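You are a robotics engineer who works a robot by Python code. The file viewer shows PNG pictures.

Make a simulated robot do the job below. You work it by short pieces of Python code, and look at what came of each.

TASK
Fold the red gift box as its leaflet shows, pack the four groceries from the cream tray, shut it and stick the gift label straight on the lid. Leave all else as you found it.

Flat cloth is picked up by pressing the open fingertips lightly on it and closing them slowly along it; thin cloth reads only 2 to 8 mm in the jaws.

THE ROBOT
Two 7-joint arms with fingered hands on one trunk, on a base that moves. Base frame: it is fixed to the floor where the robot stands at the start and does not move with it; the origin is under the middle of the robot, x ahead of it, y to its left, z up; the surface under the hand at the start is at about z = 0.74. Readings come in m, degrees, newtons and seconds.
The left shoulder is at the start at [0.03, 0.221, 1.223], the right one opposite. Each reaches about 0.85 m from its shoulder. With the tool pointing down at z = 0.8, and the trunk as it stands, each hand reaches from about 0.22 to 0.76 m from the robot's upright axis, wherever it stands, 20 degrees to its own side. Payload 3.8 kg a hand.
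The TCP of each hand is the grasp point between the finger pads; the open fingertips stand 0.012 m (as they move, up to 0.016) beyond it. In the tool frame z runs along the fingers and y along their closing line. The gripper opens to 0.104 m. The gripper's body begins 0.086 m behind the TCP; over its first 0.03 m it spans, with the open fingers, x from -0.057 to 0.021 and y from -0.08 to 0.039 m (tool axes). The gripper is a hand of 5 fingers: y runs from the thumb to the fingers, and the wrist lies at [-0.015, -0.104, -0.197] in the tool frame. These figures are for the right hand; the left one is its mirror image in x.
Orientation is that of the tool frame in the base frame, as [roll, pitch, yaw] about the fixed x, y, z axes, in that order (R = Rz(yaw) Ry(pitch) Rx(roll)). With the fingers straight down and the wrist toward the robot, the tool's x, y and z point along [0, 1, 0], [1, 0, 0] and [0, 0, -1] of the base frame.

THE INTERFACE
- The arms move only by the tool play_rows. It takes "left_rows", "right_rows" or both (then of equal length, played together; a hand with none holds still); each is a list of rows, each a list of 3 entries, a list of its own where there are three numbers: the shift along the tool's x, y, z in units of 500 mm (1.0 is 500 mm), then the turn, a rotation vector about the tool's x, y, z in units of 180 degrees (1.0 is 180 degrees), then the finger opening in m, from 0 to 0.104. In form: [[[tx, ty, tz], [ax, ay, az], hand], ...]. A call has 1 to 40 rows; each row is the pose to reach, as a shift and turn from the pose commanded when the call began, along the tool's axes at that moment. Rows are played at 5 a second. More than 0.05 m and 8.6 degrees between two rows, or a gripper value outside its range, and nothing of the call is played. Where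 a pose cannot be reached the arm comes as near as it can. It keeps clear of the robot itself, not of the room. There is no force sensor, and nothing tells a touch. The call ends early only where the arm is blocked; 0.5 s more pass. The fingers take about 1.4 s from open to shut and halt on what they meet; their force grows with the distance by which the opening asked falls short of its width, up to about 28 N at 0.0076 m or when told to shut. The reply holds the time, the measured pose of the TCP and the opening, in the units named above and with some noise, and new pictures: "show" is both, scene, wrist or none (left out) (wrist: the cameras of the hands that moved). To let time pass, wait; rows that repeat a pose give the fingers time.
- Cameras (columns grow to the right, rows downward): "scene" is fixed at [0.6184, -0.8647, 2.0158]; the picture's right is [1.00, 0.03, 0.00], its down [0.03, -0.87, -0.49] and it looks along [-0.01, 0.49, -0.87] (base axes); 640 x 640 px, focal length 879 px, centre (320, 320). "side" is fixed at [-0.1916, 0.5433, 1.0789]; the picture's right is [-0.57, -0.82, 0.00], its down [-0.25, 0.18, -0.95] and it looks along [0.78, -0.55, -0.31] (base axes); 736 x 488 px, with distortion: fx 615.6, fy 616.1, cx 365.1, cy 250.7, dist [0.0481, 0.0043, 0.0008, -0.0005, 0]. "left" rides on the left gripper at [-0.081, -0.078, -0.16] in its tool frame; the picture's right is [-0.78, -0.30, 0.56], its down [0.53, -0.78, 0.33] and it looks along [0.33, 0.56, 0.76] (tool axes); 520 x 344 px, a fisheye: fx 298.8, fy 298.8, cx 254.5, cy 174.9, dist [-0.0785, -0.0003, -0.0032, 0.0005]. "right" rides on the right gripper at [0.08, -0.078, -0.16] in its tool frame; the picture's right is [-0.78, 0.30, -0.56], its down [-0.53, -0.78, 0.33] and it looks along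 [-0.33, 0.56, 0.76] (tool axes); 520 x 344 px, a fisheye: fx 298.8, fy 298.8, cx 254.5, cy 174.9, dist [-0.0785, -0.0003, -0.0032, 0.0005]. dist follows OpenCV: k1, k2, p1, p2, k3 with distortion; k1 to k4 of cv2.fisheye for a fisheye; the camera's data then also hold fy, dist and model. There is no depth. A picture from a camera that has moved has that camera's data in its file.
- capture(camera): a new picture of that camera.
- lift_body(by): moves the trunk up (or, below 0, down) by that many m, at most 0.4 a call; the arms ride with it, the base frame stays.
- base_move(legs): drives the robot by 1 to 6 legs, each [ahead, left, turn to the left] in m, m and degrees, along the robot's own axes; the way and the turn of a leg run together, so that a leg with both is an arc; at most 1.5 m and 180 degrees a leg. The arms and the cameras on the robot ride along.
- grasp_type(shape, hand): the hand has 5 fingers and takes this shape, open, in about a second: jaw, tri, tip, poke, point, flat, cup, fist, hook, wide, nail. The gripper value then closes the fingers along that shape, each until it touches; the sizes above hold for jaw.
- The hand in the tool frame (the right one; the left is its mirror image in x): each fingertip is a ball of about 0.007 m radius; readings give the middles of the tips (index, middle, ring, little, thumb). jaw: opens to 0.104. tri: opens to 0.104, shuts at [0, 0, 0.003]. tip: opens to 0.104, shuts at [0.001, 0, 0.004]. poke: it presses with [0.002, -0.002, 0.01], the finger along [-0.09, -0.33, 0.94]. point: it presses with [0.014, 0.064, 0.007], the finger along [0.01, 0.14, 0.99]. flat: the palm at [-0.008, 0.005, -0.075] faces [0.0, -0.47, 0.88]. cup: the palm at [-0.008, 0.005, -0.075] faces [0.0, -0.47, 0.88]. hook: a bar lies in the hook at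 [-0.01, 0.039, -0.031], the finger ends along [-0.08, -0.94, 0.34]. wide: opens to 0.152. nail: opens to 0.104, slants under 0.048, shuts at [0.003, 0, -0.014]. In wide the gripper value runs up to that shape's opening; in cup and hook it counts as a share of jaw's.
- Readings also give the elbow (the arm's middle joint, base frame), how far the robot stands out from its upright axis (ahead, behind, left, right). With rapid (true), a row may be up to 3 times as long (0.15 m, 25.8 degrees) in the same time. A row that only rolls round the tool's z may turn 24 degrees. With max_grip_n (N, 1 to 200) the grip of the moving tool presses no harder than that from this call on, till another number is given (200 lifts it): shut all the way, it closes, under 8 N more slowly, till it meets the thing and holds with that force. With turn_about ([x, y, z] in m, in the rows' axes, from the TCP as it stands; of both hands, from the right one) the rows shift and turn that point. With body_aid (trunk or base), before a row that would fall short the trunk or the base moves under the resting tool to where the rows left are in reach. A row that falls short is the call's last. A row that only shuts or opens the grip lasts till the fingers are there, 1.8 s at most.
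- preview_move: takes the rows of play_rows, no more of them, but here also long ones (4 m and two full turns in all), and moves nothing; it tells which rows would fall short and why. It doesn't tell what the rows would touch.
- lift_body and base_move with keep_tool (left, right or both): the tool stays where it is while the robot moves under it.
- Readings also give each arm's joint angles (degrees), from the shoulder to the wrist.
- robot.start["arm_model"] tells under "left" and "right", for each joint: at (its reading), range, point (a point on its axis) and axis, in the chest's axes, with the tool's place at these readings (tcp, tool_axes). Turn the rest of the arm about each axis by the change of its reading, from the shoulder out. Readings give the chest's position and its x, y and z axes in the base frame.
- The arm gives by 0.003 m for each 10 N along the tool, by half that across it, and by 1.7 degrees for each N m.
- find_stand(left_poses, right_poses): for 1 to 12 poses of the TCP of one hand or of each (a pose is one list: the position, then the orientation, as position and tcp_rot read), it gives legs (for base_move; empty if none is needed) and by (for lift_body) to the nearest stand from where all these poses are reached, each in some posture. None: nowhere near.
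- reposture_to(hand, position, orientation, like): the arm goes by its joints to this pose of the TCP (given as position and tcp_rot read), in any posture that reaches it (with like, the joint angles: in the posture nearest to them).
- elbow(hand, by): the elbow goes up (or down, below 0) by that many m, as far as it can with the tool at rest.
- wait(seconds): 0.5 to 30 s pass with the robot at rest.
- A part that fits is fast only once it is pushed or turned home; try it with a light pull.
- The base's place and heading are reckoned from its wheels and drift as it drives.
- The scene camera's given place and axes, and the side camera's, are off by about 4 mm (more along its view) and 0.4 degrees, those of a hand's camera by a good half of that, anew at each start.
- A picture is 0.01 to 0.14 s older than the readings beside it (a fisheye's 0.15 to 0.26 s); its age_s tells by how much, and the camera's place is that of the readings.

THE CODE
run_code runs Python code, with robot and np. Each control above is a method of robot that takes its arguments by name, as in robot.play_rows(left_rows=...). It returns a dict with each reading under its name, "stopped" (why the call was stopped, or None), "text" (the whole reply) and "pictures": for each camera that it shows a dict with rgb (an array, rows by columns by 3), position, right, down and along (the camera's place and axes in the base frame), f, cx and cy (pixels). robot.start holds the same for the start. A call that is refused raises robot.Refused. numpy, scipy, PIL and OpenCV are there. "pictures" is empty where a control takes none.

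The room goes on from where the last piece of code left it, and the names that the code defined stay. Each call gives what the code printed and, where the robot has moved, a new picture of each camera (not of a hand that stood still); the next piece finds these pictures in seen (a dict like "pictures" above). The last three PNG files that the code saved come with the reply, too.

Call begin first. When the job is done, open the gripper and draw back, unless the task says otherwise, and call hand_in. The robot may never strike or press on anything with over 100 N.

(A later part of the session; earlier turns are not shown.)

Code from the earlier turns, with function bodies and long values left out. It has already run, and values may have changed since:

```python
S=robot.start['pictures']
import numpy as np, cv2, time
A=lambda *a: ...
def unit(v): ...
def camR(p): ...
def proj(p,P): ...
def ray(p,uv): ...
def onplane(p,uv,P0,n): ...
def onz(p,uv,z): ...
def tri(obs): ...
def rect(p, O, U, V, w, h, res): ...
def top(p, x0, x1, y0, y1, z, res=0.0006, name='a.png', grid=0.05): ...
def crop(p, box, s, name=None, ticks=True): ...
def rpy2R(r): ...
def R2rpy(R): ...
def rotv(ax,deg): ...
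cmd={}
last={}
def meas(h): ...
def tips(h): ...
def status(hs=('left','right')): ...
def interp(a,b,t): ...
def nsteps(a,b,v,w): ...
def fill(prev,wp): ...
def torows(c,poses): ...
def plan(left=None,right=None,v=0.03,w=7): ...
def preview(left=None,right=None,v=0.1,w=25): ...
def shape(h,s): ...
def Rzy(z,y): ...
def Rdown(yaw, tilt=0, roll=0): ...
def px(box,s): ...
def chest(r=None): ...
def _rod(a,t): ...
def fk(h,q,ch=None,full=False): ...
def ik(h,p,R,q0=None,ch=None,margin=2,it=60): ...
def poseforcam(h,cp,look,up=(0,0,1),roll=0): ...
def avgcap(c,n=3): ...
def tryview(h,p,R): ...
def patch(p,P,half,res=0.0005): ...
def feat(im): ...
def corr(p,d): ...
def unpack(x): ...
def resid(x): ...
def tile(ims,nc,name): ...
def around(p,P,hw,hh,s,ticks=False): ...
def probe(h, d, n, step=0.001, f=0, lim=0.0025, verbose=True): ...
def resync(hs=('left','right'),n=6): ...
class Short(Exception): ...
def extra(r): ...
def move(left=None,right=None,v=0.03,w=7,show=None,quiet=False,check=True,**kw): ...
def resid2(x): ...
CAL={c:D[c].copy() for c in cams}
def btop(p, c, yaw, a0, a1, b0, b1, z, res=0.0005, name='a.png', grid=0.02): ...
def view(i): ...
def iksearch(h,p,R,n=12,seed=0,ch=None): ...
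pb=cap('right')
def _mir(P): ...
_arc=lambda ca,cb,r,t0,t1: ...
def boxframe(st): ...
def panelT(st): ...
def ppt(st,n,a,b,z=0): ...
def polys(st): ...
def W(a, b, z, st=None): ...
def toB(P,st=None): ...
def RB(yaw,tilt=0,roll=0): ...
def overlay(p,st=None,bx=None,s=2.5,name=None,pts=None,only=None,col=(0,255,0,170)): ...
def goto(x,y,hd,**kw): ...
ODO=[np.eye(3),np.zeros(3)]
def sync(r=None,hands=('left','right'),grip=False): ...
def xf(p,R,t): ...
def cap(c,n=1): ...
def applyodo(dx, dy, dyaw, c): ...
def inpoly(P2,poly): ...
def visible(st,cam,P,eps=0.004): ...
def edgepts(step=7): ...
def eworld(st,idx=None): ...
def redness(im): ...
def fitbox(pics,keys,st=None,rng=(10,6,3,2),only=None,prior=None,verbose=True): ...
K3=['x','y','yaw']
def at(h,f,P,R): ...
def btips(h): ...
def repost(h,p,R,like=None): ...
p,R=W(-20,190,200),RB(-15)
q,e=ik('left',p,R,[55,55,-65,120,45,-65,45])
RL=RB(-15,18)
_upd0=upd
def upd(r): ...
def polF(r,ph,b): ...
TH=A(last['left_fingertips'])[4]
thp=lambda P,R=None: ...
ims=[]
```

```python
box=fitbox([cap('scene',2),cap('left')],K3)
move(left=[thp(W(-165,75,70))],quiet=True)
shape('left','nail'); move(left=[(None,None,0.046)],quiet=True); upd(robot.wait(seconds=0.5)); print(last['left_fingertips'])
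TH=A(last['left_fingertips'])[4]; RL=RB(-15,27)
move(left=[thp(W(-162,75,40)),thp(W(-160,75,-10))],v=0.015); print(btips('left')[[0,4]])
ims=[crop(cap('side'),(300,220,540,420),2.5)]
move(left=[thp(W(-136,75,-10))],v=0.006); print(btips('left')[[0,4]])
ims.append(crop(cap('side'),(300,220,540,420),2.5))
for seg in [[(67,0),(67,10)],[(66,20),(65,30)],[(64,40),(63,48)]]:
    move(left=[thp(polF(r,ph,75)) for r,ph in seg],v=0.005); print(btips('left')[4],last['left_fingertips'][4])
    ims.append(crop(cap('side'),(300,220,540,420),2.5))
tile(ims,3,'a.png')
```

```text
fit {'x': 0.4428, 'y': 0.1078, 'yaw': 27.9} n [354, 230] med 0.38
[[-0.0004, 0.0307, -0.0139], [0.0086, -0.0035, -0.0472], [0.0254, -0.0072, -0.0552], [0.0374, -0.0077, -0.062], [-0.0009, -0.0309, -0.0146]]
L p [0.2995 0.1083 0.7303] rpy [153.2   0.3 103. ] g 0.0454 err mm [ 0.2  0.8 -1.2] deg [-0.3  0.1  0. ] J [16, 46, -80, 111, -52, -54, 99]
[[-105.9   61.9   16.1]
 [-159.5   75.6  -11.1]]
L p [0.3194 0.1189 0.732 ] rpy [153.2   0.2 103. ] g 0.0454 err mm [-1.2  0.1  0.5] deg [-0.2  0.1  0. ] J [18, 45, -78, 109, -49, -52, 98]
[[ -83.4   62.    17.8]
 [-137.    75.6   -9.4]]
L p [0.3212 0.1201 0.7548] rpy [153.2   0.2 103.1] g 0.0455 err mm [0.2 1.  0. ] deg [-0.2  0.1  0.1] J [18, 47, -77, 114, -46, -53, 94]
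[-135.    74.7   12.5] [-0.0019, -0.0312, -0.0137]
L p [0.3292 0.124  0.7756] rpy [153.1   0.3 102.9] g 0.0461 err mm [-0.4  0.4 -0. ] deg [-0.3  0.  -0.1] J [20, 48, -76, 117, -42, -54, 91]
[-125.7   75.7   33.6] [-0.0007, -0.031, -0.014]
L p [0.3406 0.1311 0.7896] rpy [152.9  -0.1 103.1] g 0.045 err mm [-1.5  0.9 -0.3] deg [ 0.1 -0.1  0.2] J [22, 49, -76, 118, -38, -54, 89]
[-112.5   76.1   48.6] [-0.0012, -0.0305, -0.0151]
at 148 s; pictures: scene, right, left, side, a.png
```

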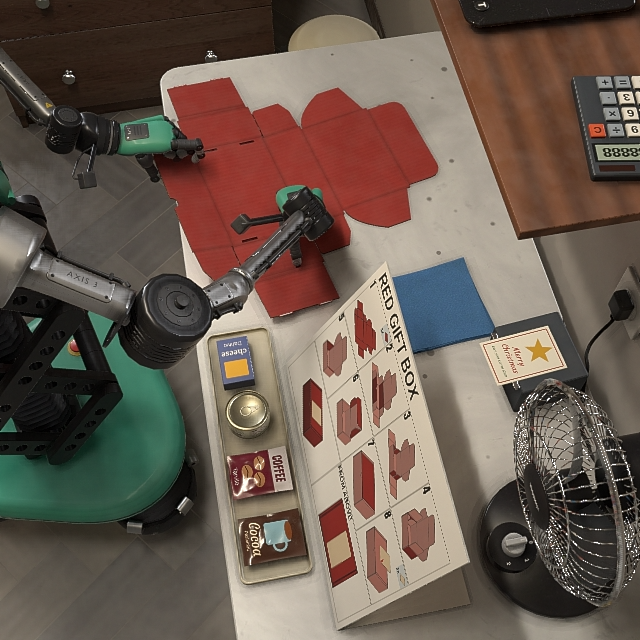

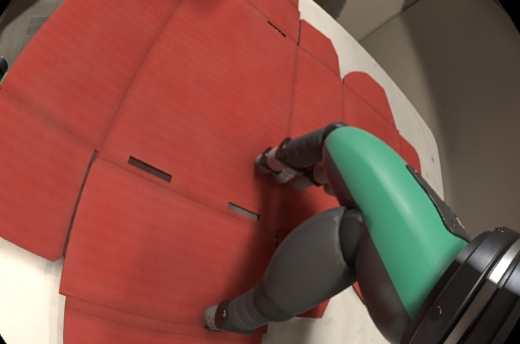

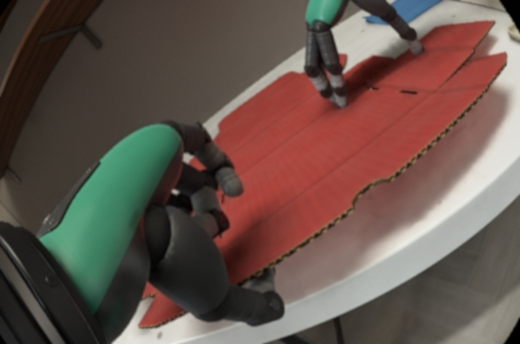

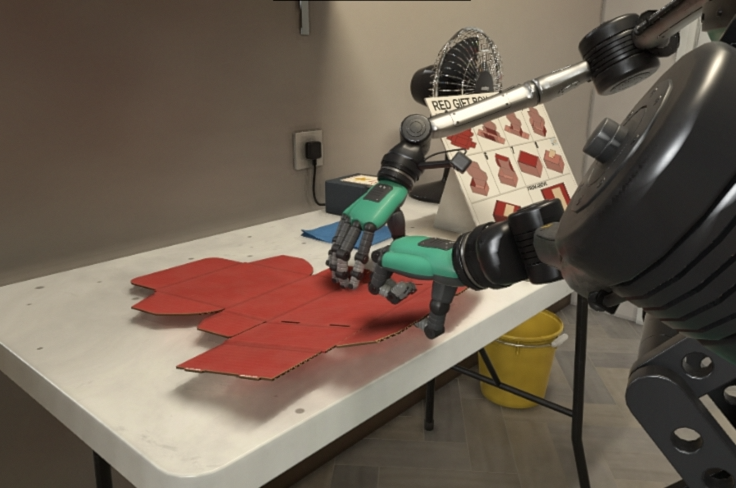

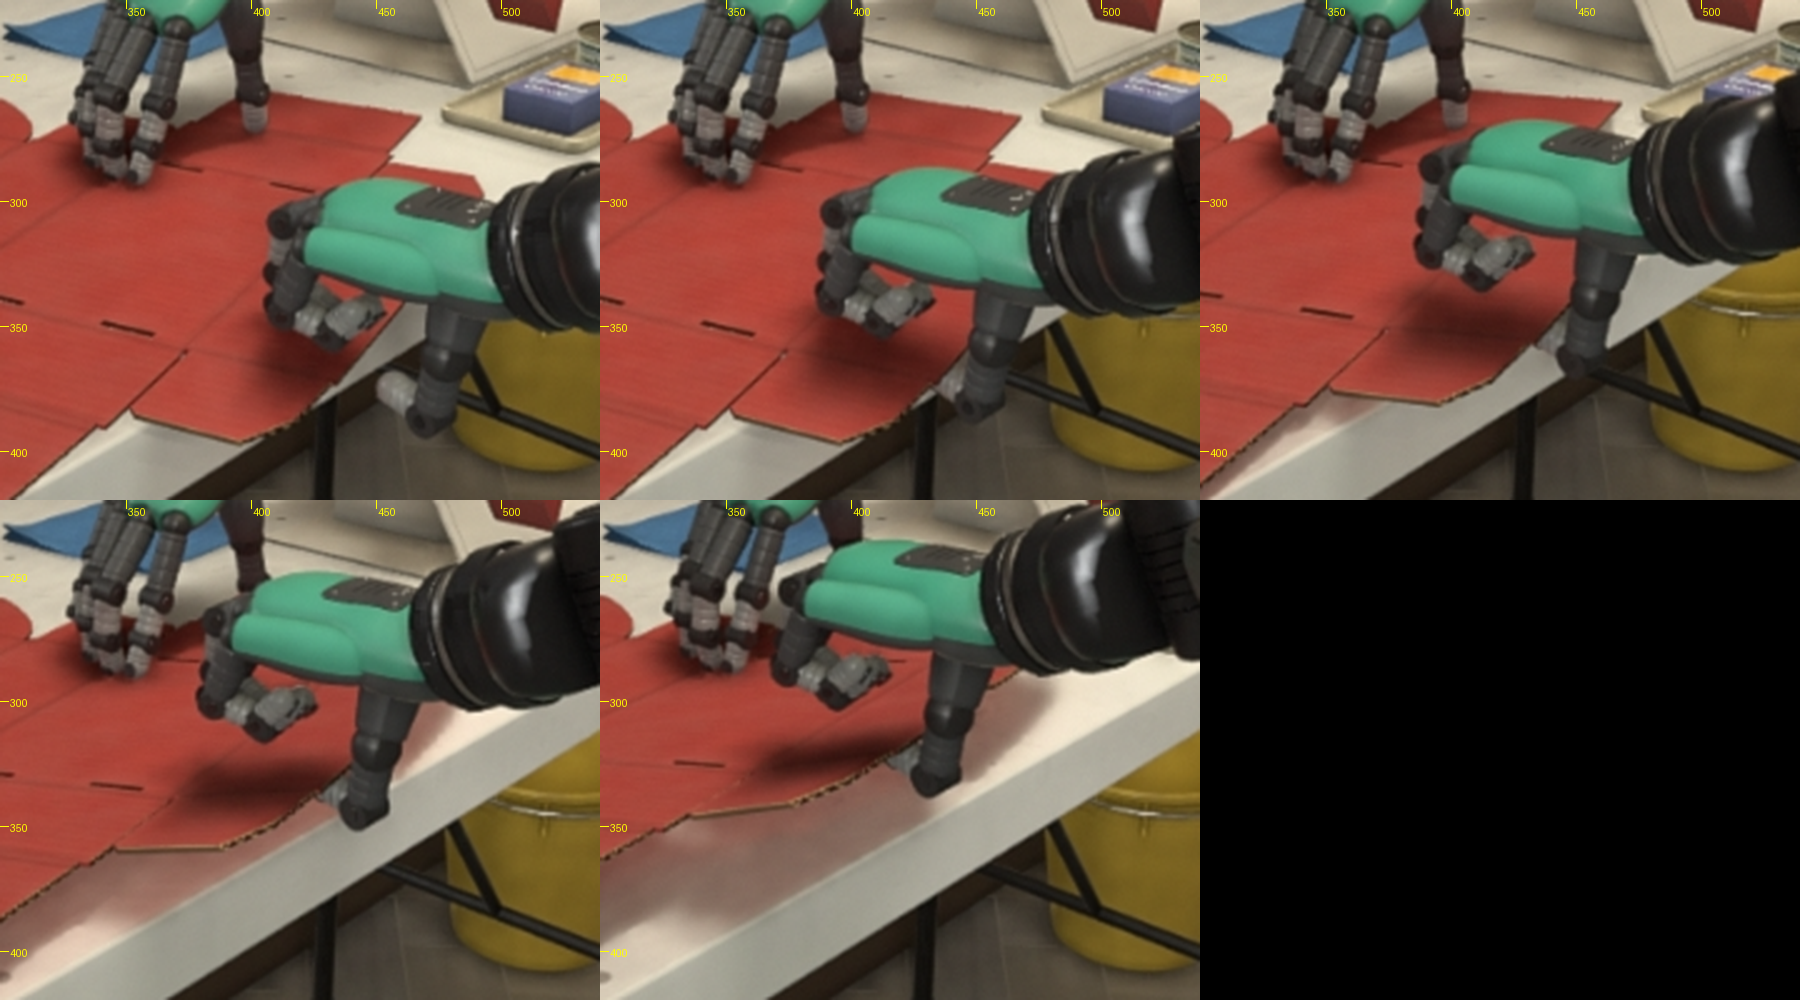

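```python
status(); print(btips('right')); print(last['right_fingertips'])
pics=[cap('scene',2),cap('side',2),cap('left')]
st=fitbox(pics,K3+['dz','pitch','roll','F','B','lid','SL','SR'],dict(box,dz=0.015,pitch=6,roll=5,F=12,yaw=25,x=box['x']+0.005),rng=(14,10,6,3,2))
tile([overlay(p,st,s=2) for p in pics],2,'a.png')
move(left=[thp(polF(r,ph,75)) for r,ph in [(65,30),(67,10),(67,-9)]],v=0.006); status(['right']); print(btips('right'))
```

```text
L p [0.3406 0.1311 0.7896] rpy [152.9  -0.1 103.1] g 0.045 err mm [-1.5  0.9 -0.3] deg [ 0.1 -0.1  0.2] J [22, 49, -76, 118, -38, -54, 89]
R p [0.5335 0.0194 0.76  ] rpy [ 179.7    0.3 -167.6] g 0.0933 err mm [2.1 2.2 8.5] deg [ 0.4 -0.2 -0.9] J [56, 38, -76, 71, 98, -45, -58]
[[  48.4  -64.    16.7]
 [  64.9  -66.5   16. ]
 [  81.2  -69.8   20.1]
 [  95.9  -77.    38.6]
 [  21.8 -176.4   18.2]]
[[0.0059, 0.0571, 0.0031], [-0.0107, 0.0591, 0.0039], [-0.0273, 0.0603, -0.0001], [-0.0435, 0.0574, -0.0186], [0.0014, -0.0583, 0.001]]
fit {'x': 0.4503, 'y': 0.1127, 'yaw': 26.2, 'dz': 0.0163, 'pitch': 10.8, 'roll': 4.0, 'F': 11.0, 'B': 17.1, 'lid': -7.1, 'SL': 2.3, 'SR': 4.9} n [358, 262, 252] med 0.35
L p [0.3206 0.1208 0.7334] rpy [153.1   0.2 103.1] g 0.0457 err mm [-0.2  1.9  0.8] deg [-0.2  0.1  0.2] J [18, 45, -78, 109, -49, -52, 98]
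R p [0.5324 0.0185 0.7543] rpy [ 179.6    0.2 -166.8] g 0.0964 err mm [1.  1.4 2.8] deg [ 0.4 -0.1 -0.1] J [55, 37, -76, 71, 98, -45, -60]
[[  46.2  -64.1   11.1]
 [  62.7  -66.4   10.4]
 [  79.1  -69.5   14.4]
 [  93.9  -76.5   33. ]
 [  22.3 -178.2   12.5]]
at 156 s; pictures: scene, right, left, side, a.png
```

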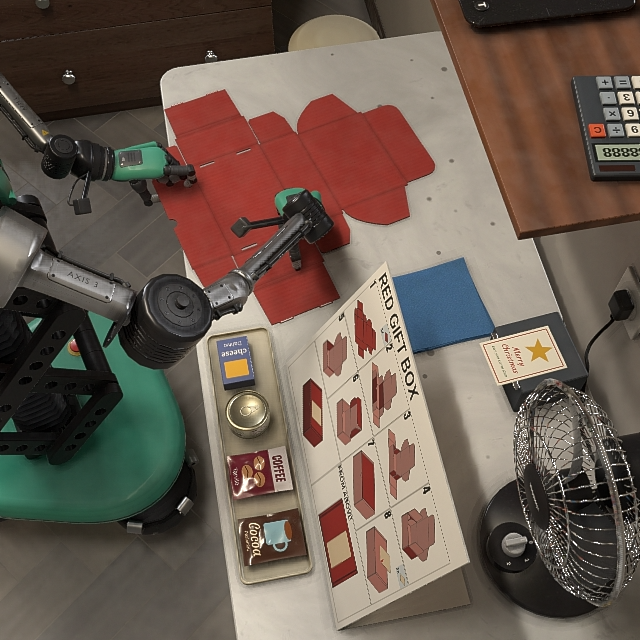

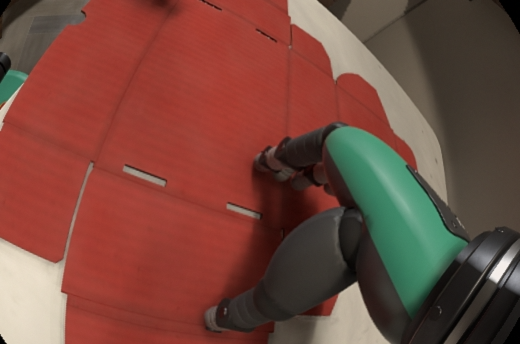

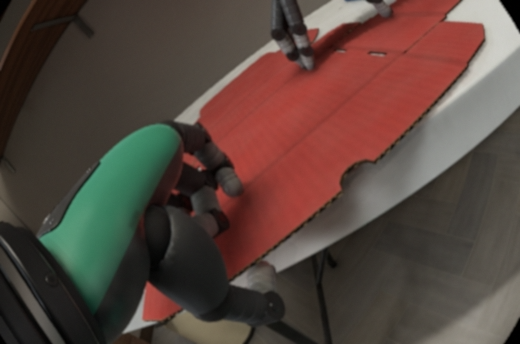

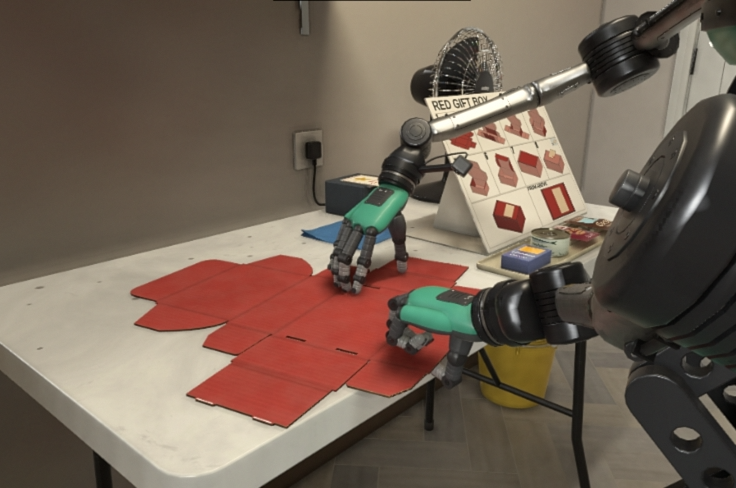

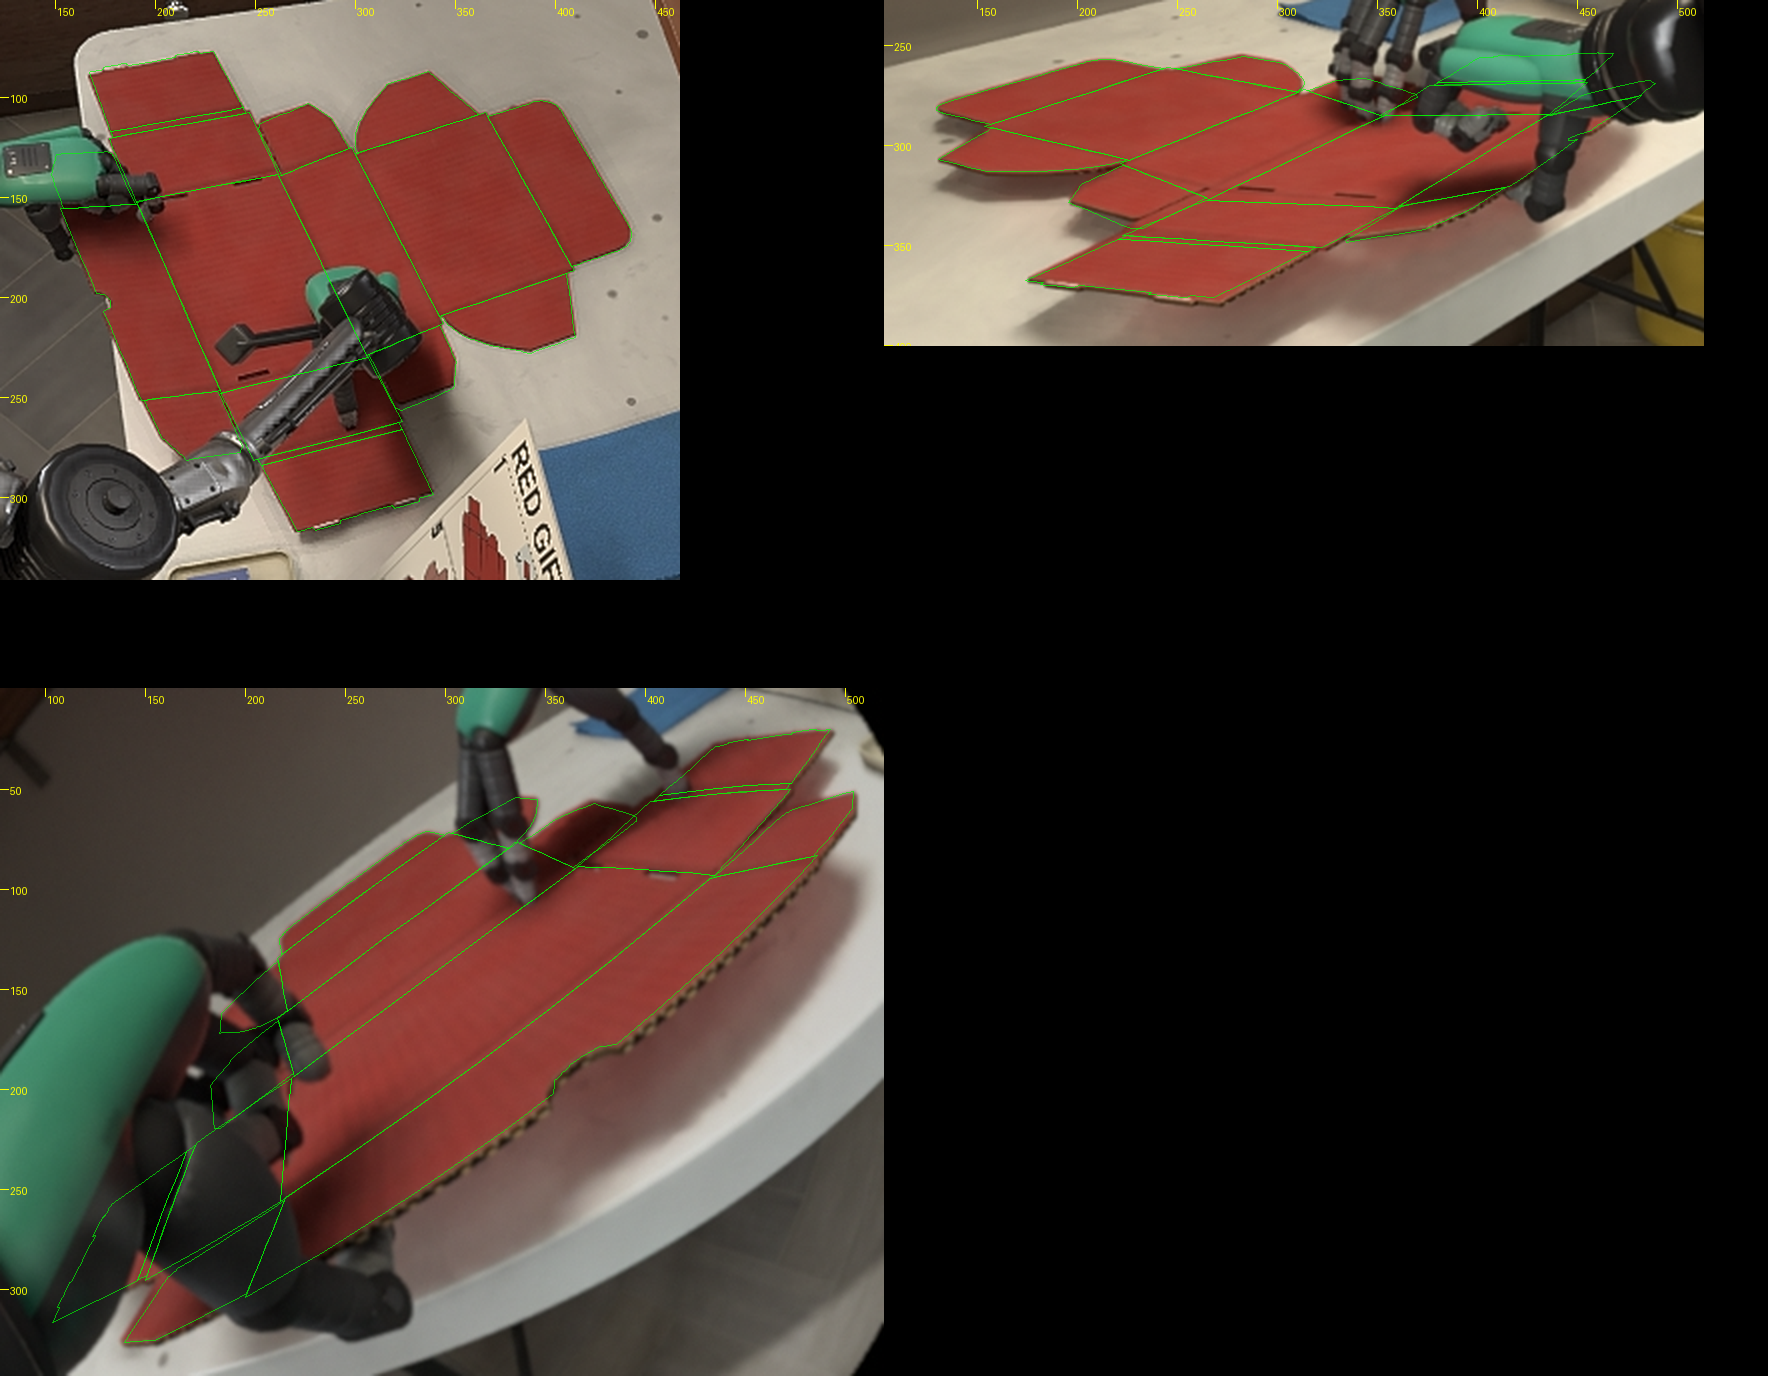

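```python
box=fitbox([cap('scene',2),cap('right')],K3,dict(box,x=box['x']-0.002,yaw=26.5),rng=(14,8,4,2))
move(right=[(cmd['right'][0]+A(0,0,0.025),)],v=0.01,quiet=True)
Rr=RB(90)
move(right=[at('right',0,W(-8,15,35),Rr)]); 
move(right=[at('right',0,W(-8,15,5),Rr)],v=0.006); print(btips('right')); print(btips('left'))
RL=RB(-10,27)
move(left=[thp(W(-135,78,-10))],v=0.006)
ims=[]
for seg in [[(66,0),(66,10)],[(65,20),(64,30)],[(63,40),(62,48)]]:
    move(left=[thp(polF(r,ph,78)) for r,ph in seg],v=0.005); print(btips('left')[4],last['left_fingertips'][4]); status(['right'])
    ims.append(crop(cap('side'),(280,220,520,420),2.5))
tile(ims,3,'a.png')
```

```text
fit {'x': 0.4451, 'y': 0.1116, 'yaw': 27.0} n [354, 171] med 0.28
R p [0.4602 0.0738 0.7789] rpy [-179.9    0.1 -153.1] g 0.0972 err mm [-2.1  0.7  0.3] deg [-0.  -0.1 -0.1] J [59, 31, -80, 77, 94, -51, -58]
R p [0.4616 0.0751 0.7533] rpy [ 179.6    0.3 -153.1] g 0.0971 err mm [-0.7  1.9  4.7] deg [ 0.5 -0.1 -0.1] J [56, 29, -79, 72, 95, -49, -63]
[[ -7.6  17.1  10.1]
 [  9.8  19.3   8.8]
 [ 25.6  20.2  13.5]
 [ 41.7  17.1  32. ]
 [ -1.9 -99.4  11.5]]
[[ -86.5   59.2   19.3]
 [-128.6   78.8   33.5]
 [-131.3   96.8   38.9]
 [-131.8  109.3   44.7]
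 [-140.6   71.8   -7.8]]
L p [0.3206 0.131  0.7308] rpy [153.1   0.  107.2] g 0.0457 err mm [-1.2  0.4 -0.7] deg [-0.   0.1  0.2] J [17, 44, -77, 108, -48, -55, 98]
L p [0.3218 0.1311 0.7533] rpy [152.9   0.  107.1] g 0.0457 err mm [-0.4  0.3 -1.3] deg [ 0.  -0.1  0.1] J [17, 46, -76, 113, -46, -56, 95]
[-134.5   78.2   11.3] [-0.0011, -0.0308, -0.0141]
R p [0.4616 0.075  0.7538] rpy [ 179.     0.5 -152.9] g 0.0972 err mm [-0.7  1.8  5.2] deg [1.1 0.  0.1] J [56, 29, -79, 72, 96, -49, -63]
L p [0.329  0.1348 0.7745] rpy [152.8   0.  107.1] g 0.0463 err mm [-1.8 -0.3 -0.6] deg [ 0.1 -0.2  0.1] J [19, 47, -74, 116, -42, -57, 92]
[-126.4   78.2   32.5] [-0.0011, -0.0308, -0.0141]
R p [0.4625 0.0758 0.7565] rpy [ 178.8    0.7 -153.1] g 0.095 err mm [0.1 2.7 7.9] deg [ 1.4 -0.1 -0.1] J [56, 30, -78, 72, 96, -49, -63]
L p [0.3411 0.1417 0.7879] rpy [152.9   0.  107.1] g 0.0451 err mm [-2.   0.2 -1.3] deg [ 0.  -0.1  0.1] J [21, 48, -74, 117, -38, -57, 90]
[-113.    79.1   46.5] [-0.0009, -0.0311, -0.0149]
R p [0.463  0.0753 0.7553] rpy [ 178.9    0.8 -153.5] g 0.093 err mm [0.6 2.2 6.7] deg [ 1.3 -0.2 -0.5] J [56, 29, -79, 72, 95, -49, -63]
at 169 s; pictures: scene, right, left, side, a.png
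```

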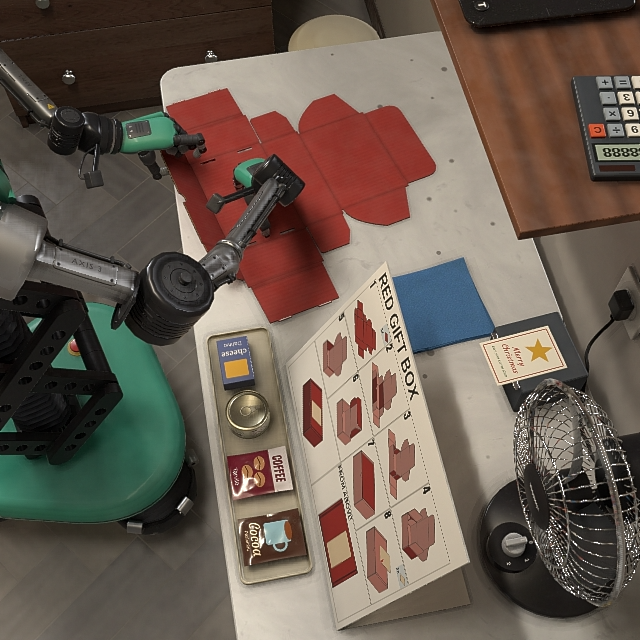

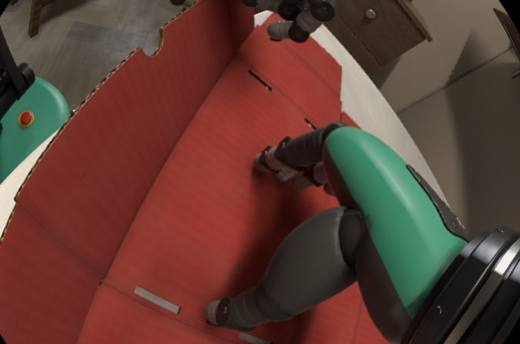

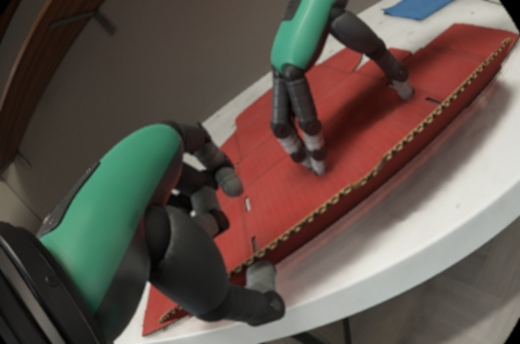

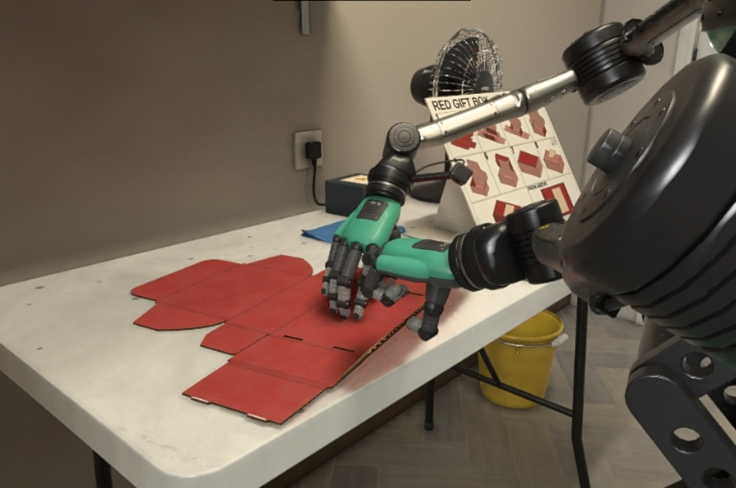

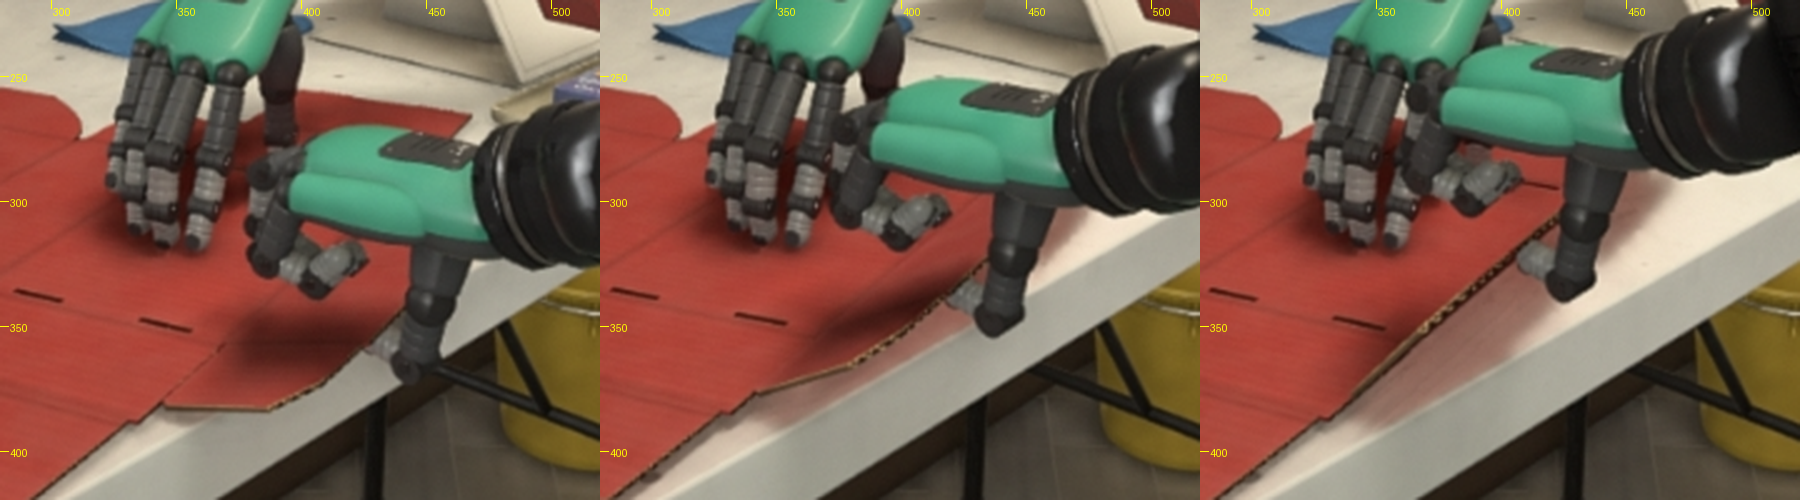

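```python
def look(keys,st=None,cams_=('scene','side','left','right'),rng=(12,8,5,3,2),s=2,show=True,name='a.png',**kw):
    global PICS
    PICS=[cap(c) for c in cams_]
    st=fitbox(PICS,keys,st,rng=rng,**kw)
    if show: tile([overlay(p,st,s=s) for p in PICS],2,name)
    return st
st=look(K3+['dz','pitch','F'],dict(box,F=52),name='a.png')
move(left=[thp(polF(r,ph,78)) for r,ph in [(63,30),(65,15)]],v=0.005); status(['right'])
st=look(K3+['F'],dict(st,F=32,dz=0,pitch=0),name='b.png')
```

```text
fit {'x': 0.4467, 'y': 0.1111, 'yaw': 26.5, 'dz': 0.0029, 'pitch': 0.5, 'F': 51.1} n [423, 283, 333, 181] med 0.33
L p [0.3242 0.1323 0.7599] rpy [152.9   0.  107.1] g 0.0459 err mm [ 0.   0.5 -0. ] deg [ 0.  -0.1  0.1] J [18, 46, -75, 114, -44, -56, 94]
R p [0.4631 0.0756 0.754 ] rpy [ 179.2    0.5 -153.4] g 0.1029 err mm [0.7 2.5 5.4] deg [ 0.9 -0.1 -0.4] J [56, 29, -79, 72, 95, -49, -63]
fit {'x': 0.4468, 'y': 0.1115, 'yaw': 26.6, 'F': 30.2} n [385, 265, 251, 100] med 0.43
at 174 s; pictures: scene, right, left, side, a.png, b.png
```

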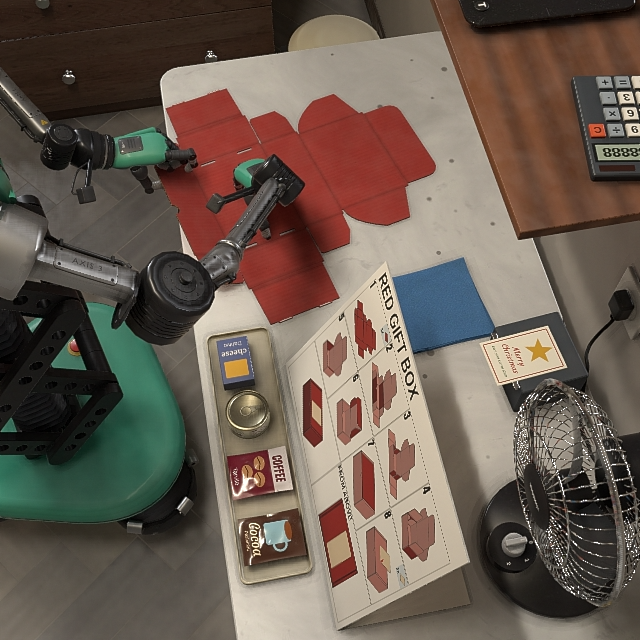

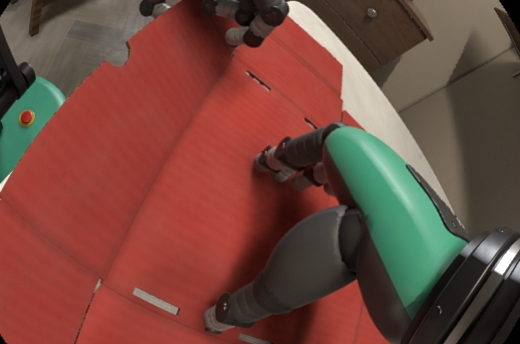

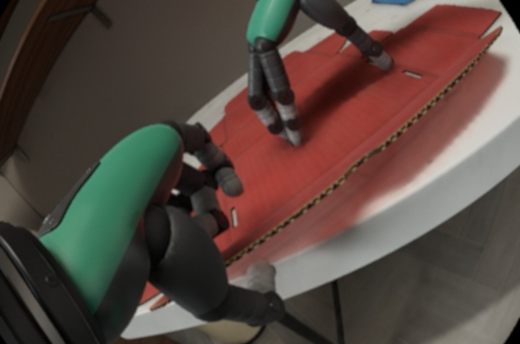

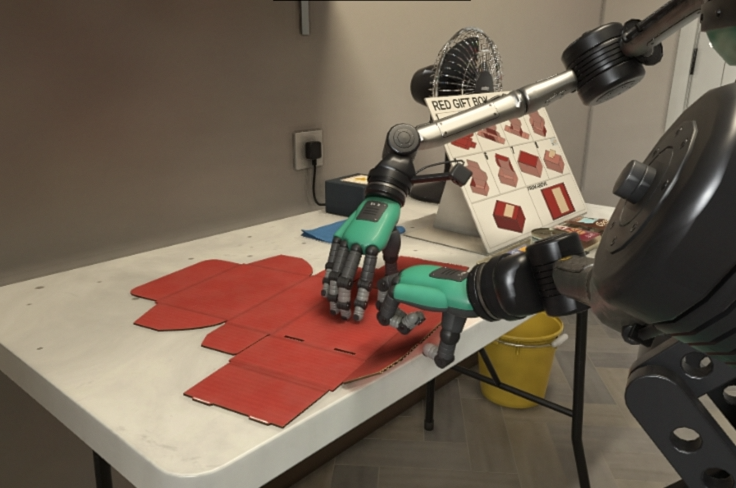

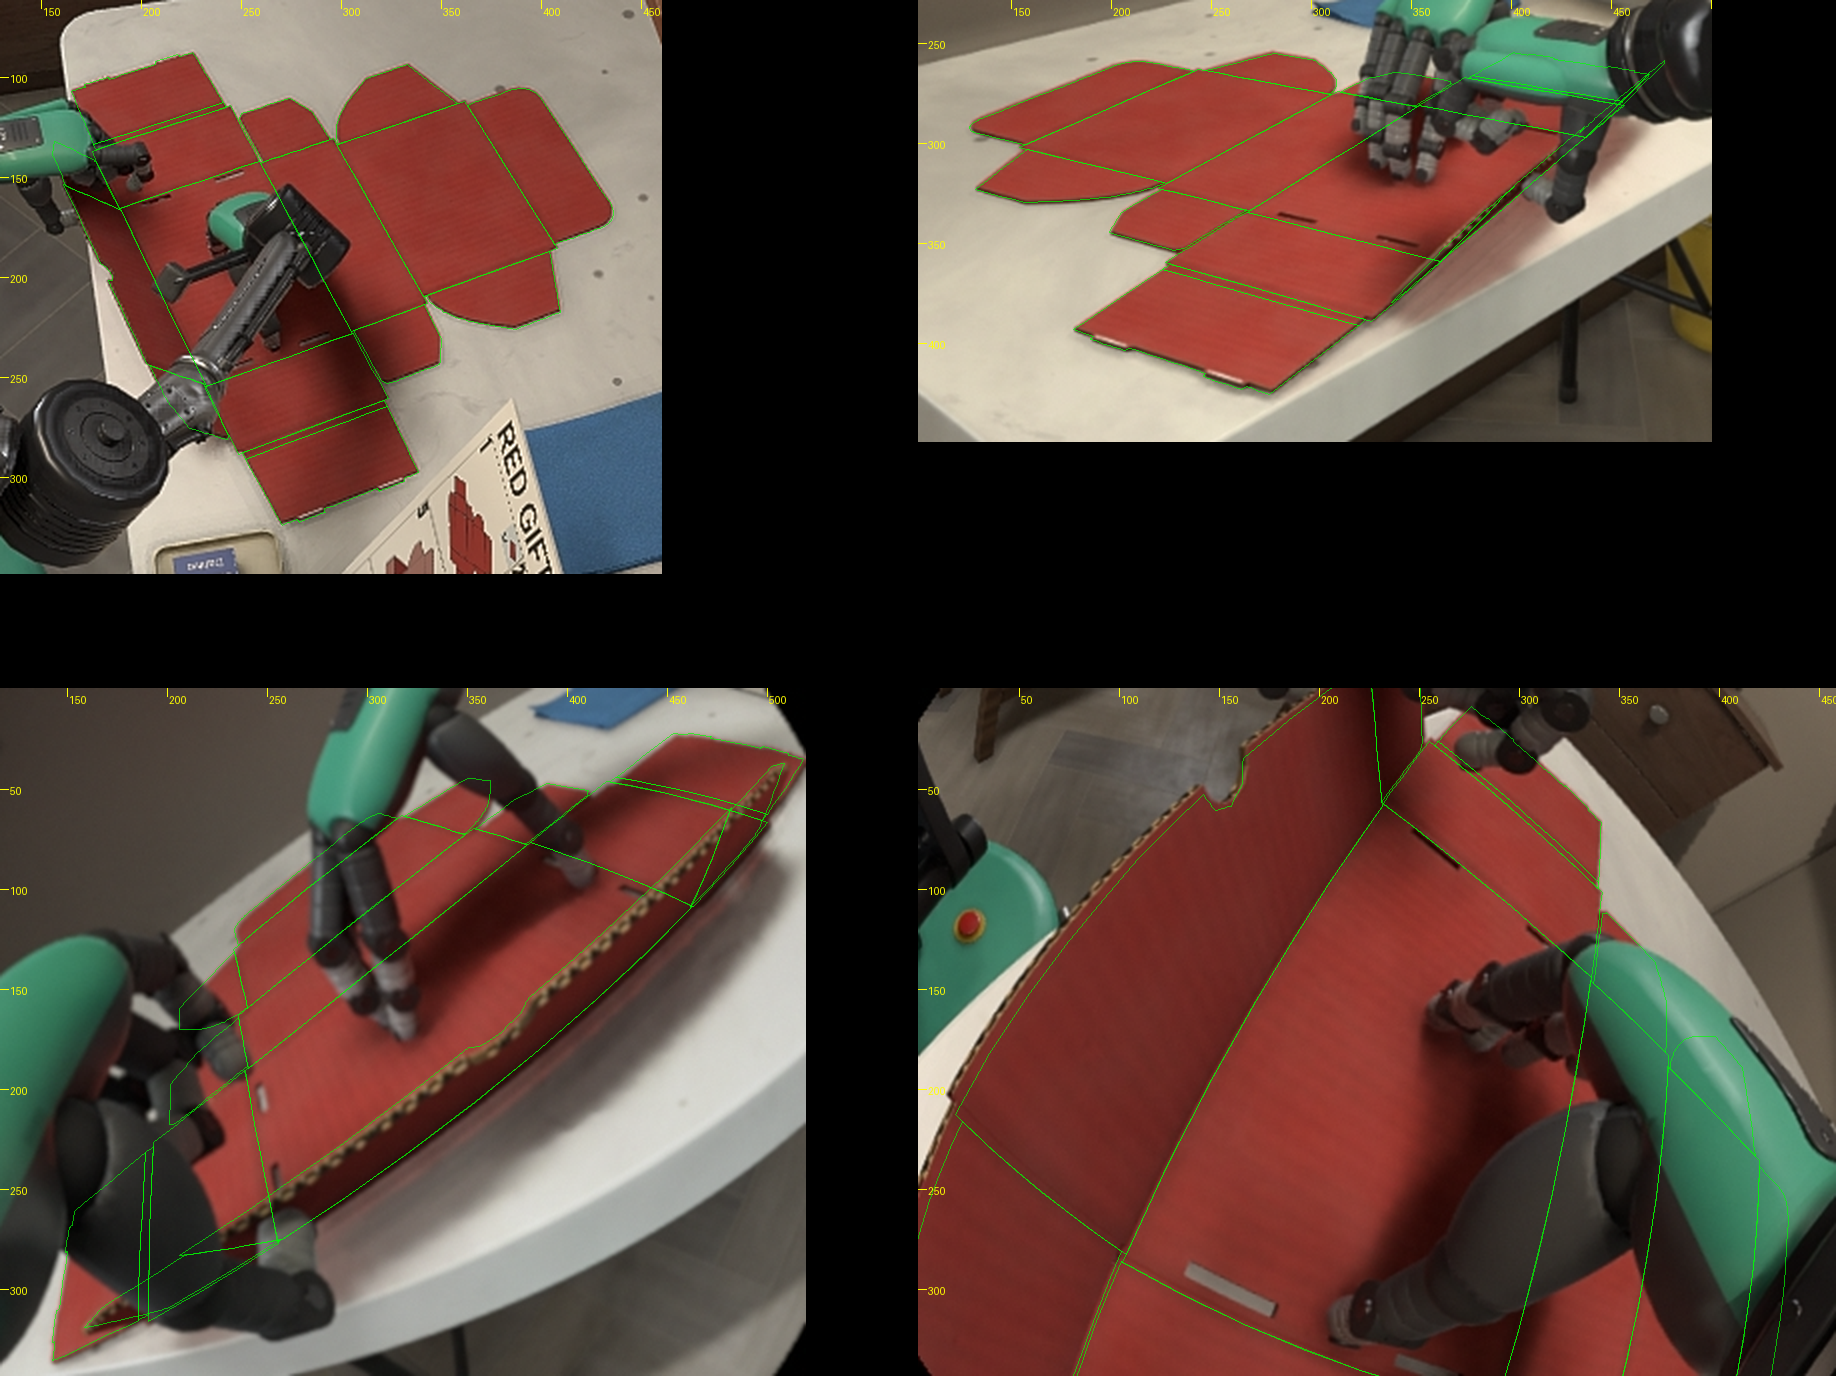

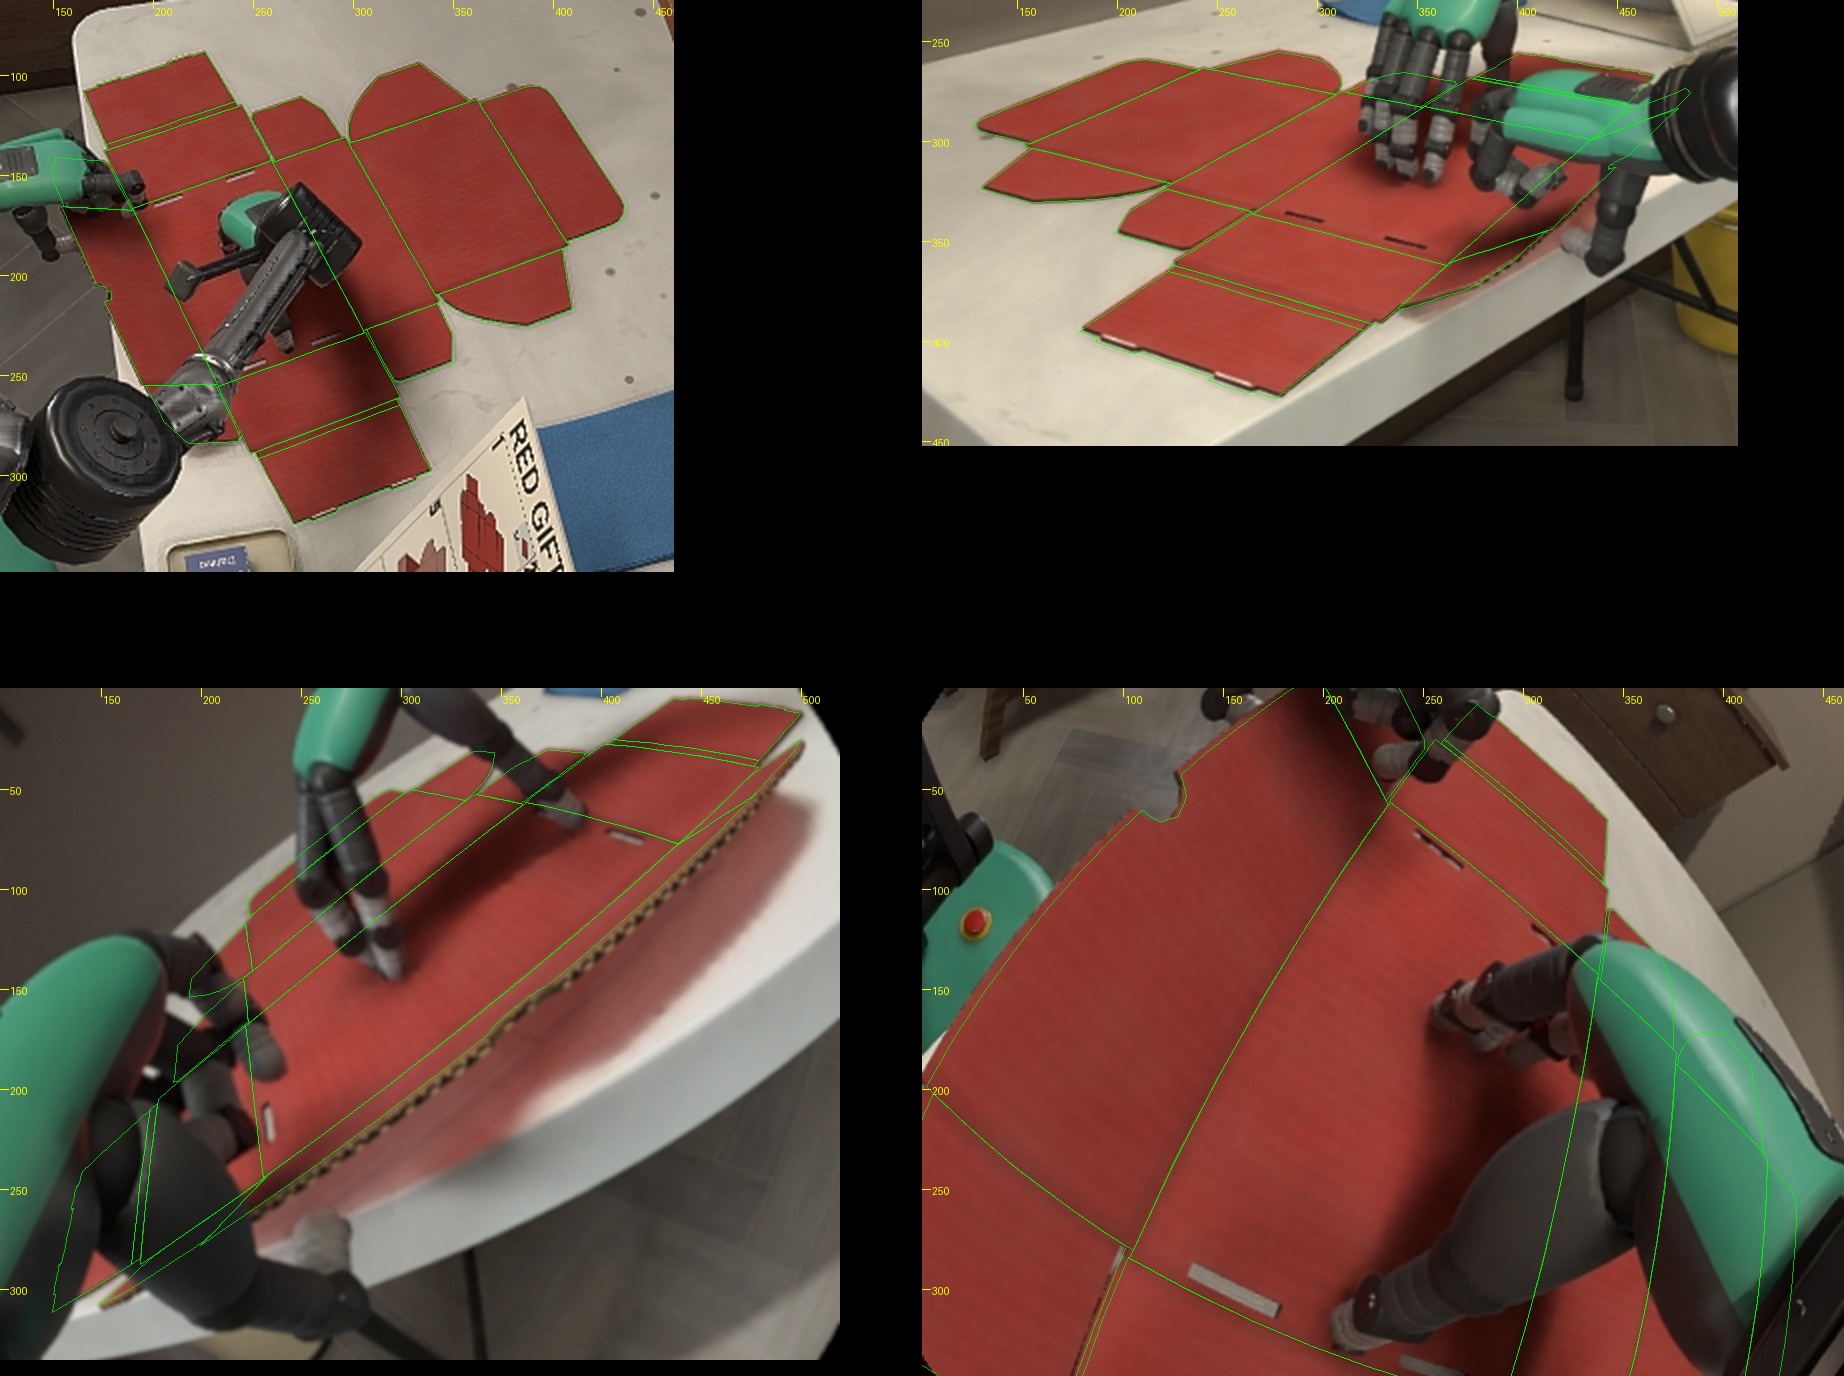

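```python
box=dict(x=st['x'],y=st['y'],yaw=st['yaw'],F=29)
s0=corr(S['scene'],CAL['scene'])
for a_,b_ in [((62,172),(118,60)),((40,272),(186,100)),((98,268),(206,27))]: print(tri([(s0,a_),(pb,b_)]))
move(left=[thp(W(-175,78,15)),thp(W(-175,90,110)),(W(-60,230,170),RB(-20,10),0.104)],right=[(cmd['right'][0]+A(0,0,0.03),),(W(-20,-90,110),RB(60))],v=0.02)
def RH(h,psi,pitch=0,st=None):
    # handshake pose: index on top, pads toward the robot; psi turns the fingers away from the robot
    s=1 if h=='left' else -1; R=Rzy([0,-s,0],[1,0,0]); return rotv([0,0,1],(st or box)['yaw']+s*psi+1e-9)@rotv([1,0,0],s*pitch+1e-9)@R
IX=A(-0.0054,0.058,0.0027)
cp,cR=chest()
for dz in (0,-0.08):
  q=None
  for ang,r,psi in [(35,150,15),(55,150,15),(75,150,10),(95,150,5),(120,150,0)]:
    R=RH('left',psi,15); P=W(69.5+r*np.cos(np.radians(ang)),125,r*np.sin(np.radians(ang)))
    q,e=ik('left',P-R@IX,R,q,(cp+A(0,0,dz),cR)); pts=fk('left',q,(cp+A(0,0,dz),cR),True)[2]
    print(dz,ang,np.round(q),round(e,4),np.round(toB(pts[3])),np.round(toB(pts[5])))
```

```text
(array([0.1142, 0.1304, 0.7736]), [0.0006286722181392692, 0.0006286722181392872])
(array([ 0.1222, -0.103 ,  0.7926]), [0.008176595195913969, 0.00817659519591386])
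(array([0.114 , 0.1265, 0.4649]), [0.0023907810604564344, 0.0023907810604563524])
L p [0.2905 0.2921 0.9111] rpy [169.9   0.1  96.4] g 0.0984 err mm [0.2 1.7 0.6] deg [-0.1 -0.1 -0.2] J [40, 86, -62, 131, 34, -34, 48]
R p [0.4689 0.0223 0.8508] rpy [179.9  -0.1 176.4] g 0.1029 err mm [-0.3  0.2  0.3] deg [ 0.1  0.1 -0.2] J [62, 51, -81, 105, 70, -43, -5]
0 35 [  63.   35. -108.   57.   67.   33.   95.] 0.0 [-240.  355.  345.] [-16. 275. 118.]
0 55 [  62.   47. -102.   77.   73.   26.   81.] 0.0 [-271.  404.  364.] [-53. 275. 155.]
0 75 [  65.   55. -105.   89.   68.   26.   83.] 0.0001 [-295.  435.  388.] [-86. 292. 177.]
0 95 [  67.   62. -110.   96.   61.   29.   86.] 0.0 [-317.  455.  404.] [-123.  308.  181.]
0 120 [  66.   66. -115.  100.   54.   34.   87.] 0.0 [-336.  465.  407.] [-168.  323.  162.]
-0.08 35 [ 28.  33. -34.  76. 116. -20.   2.] 0.0 [-329.  354.  183.] [-16. 275. 118.]
-0.08 55 [ 27.  46. -42.  91. 112. -10.  17.] 0.0 [-349.  405.  215.] [-53. 275. 155.]
-0.08 75 [ 20.  53. -36. 101. 115. -14.  15.] 0.0 [-380.  430.  229.] [-86. 292. 177.]
-0.08 95 [  8.  56. -26. 109. 122. -19.   7.] 0.0001 [-419.  443.  234.] [-123.  308.  181.]
-0.08 120 [ -9.  56. -14. 113. 129. -26.  -5.] 0.0002 [-466.  444.  233.] [-168.  323.  162.]
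at 178 s; pictures: scene, right, left, side
```

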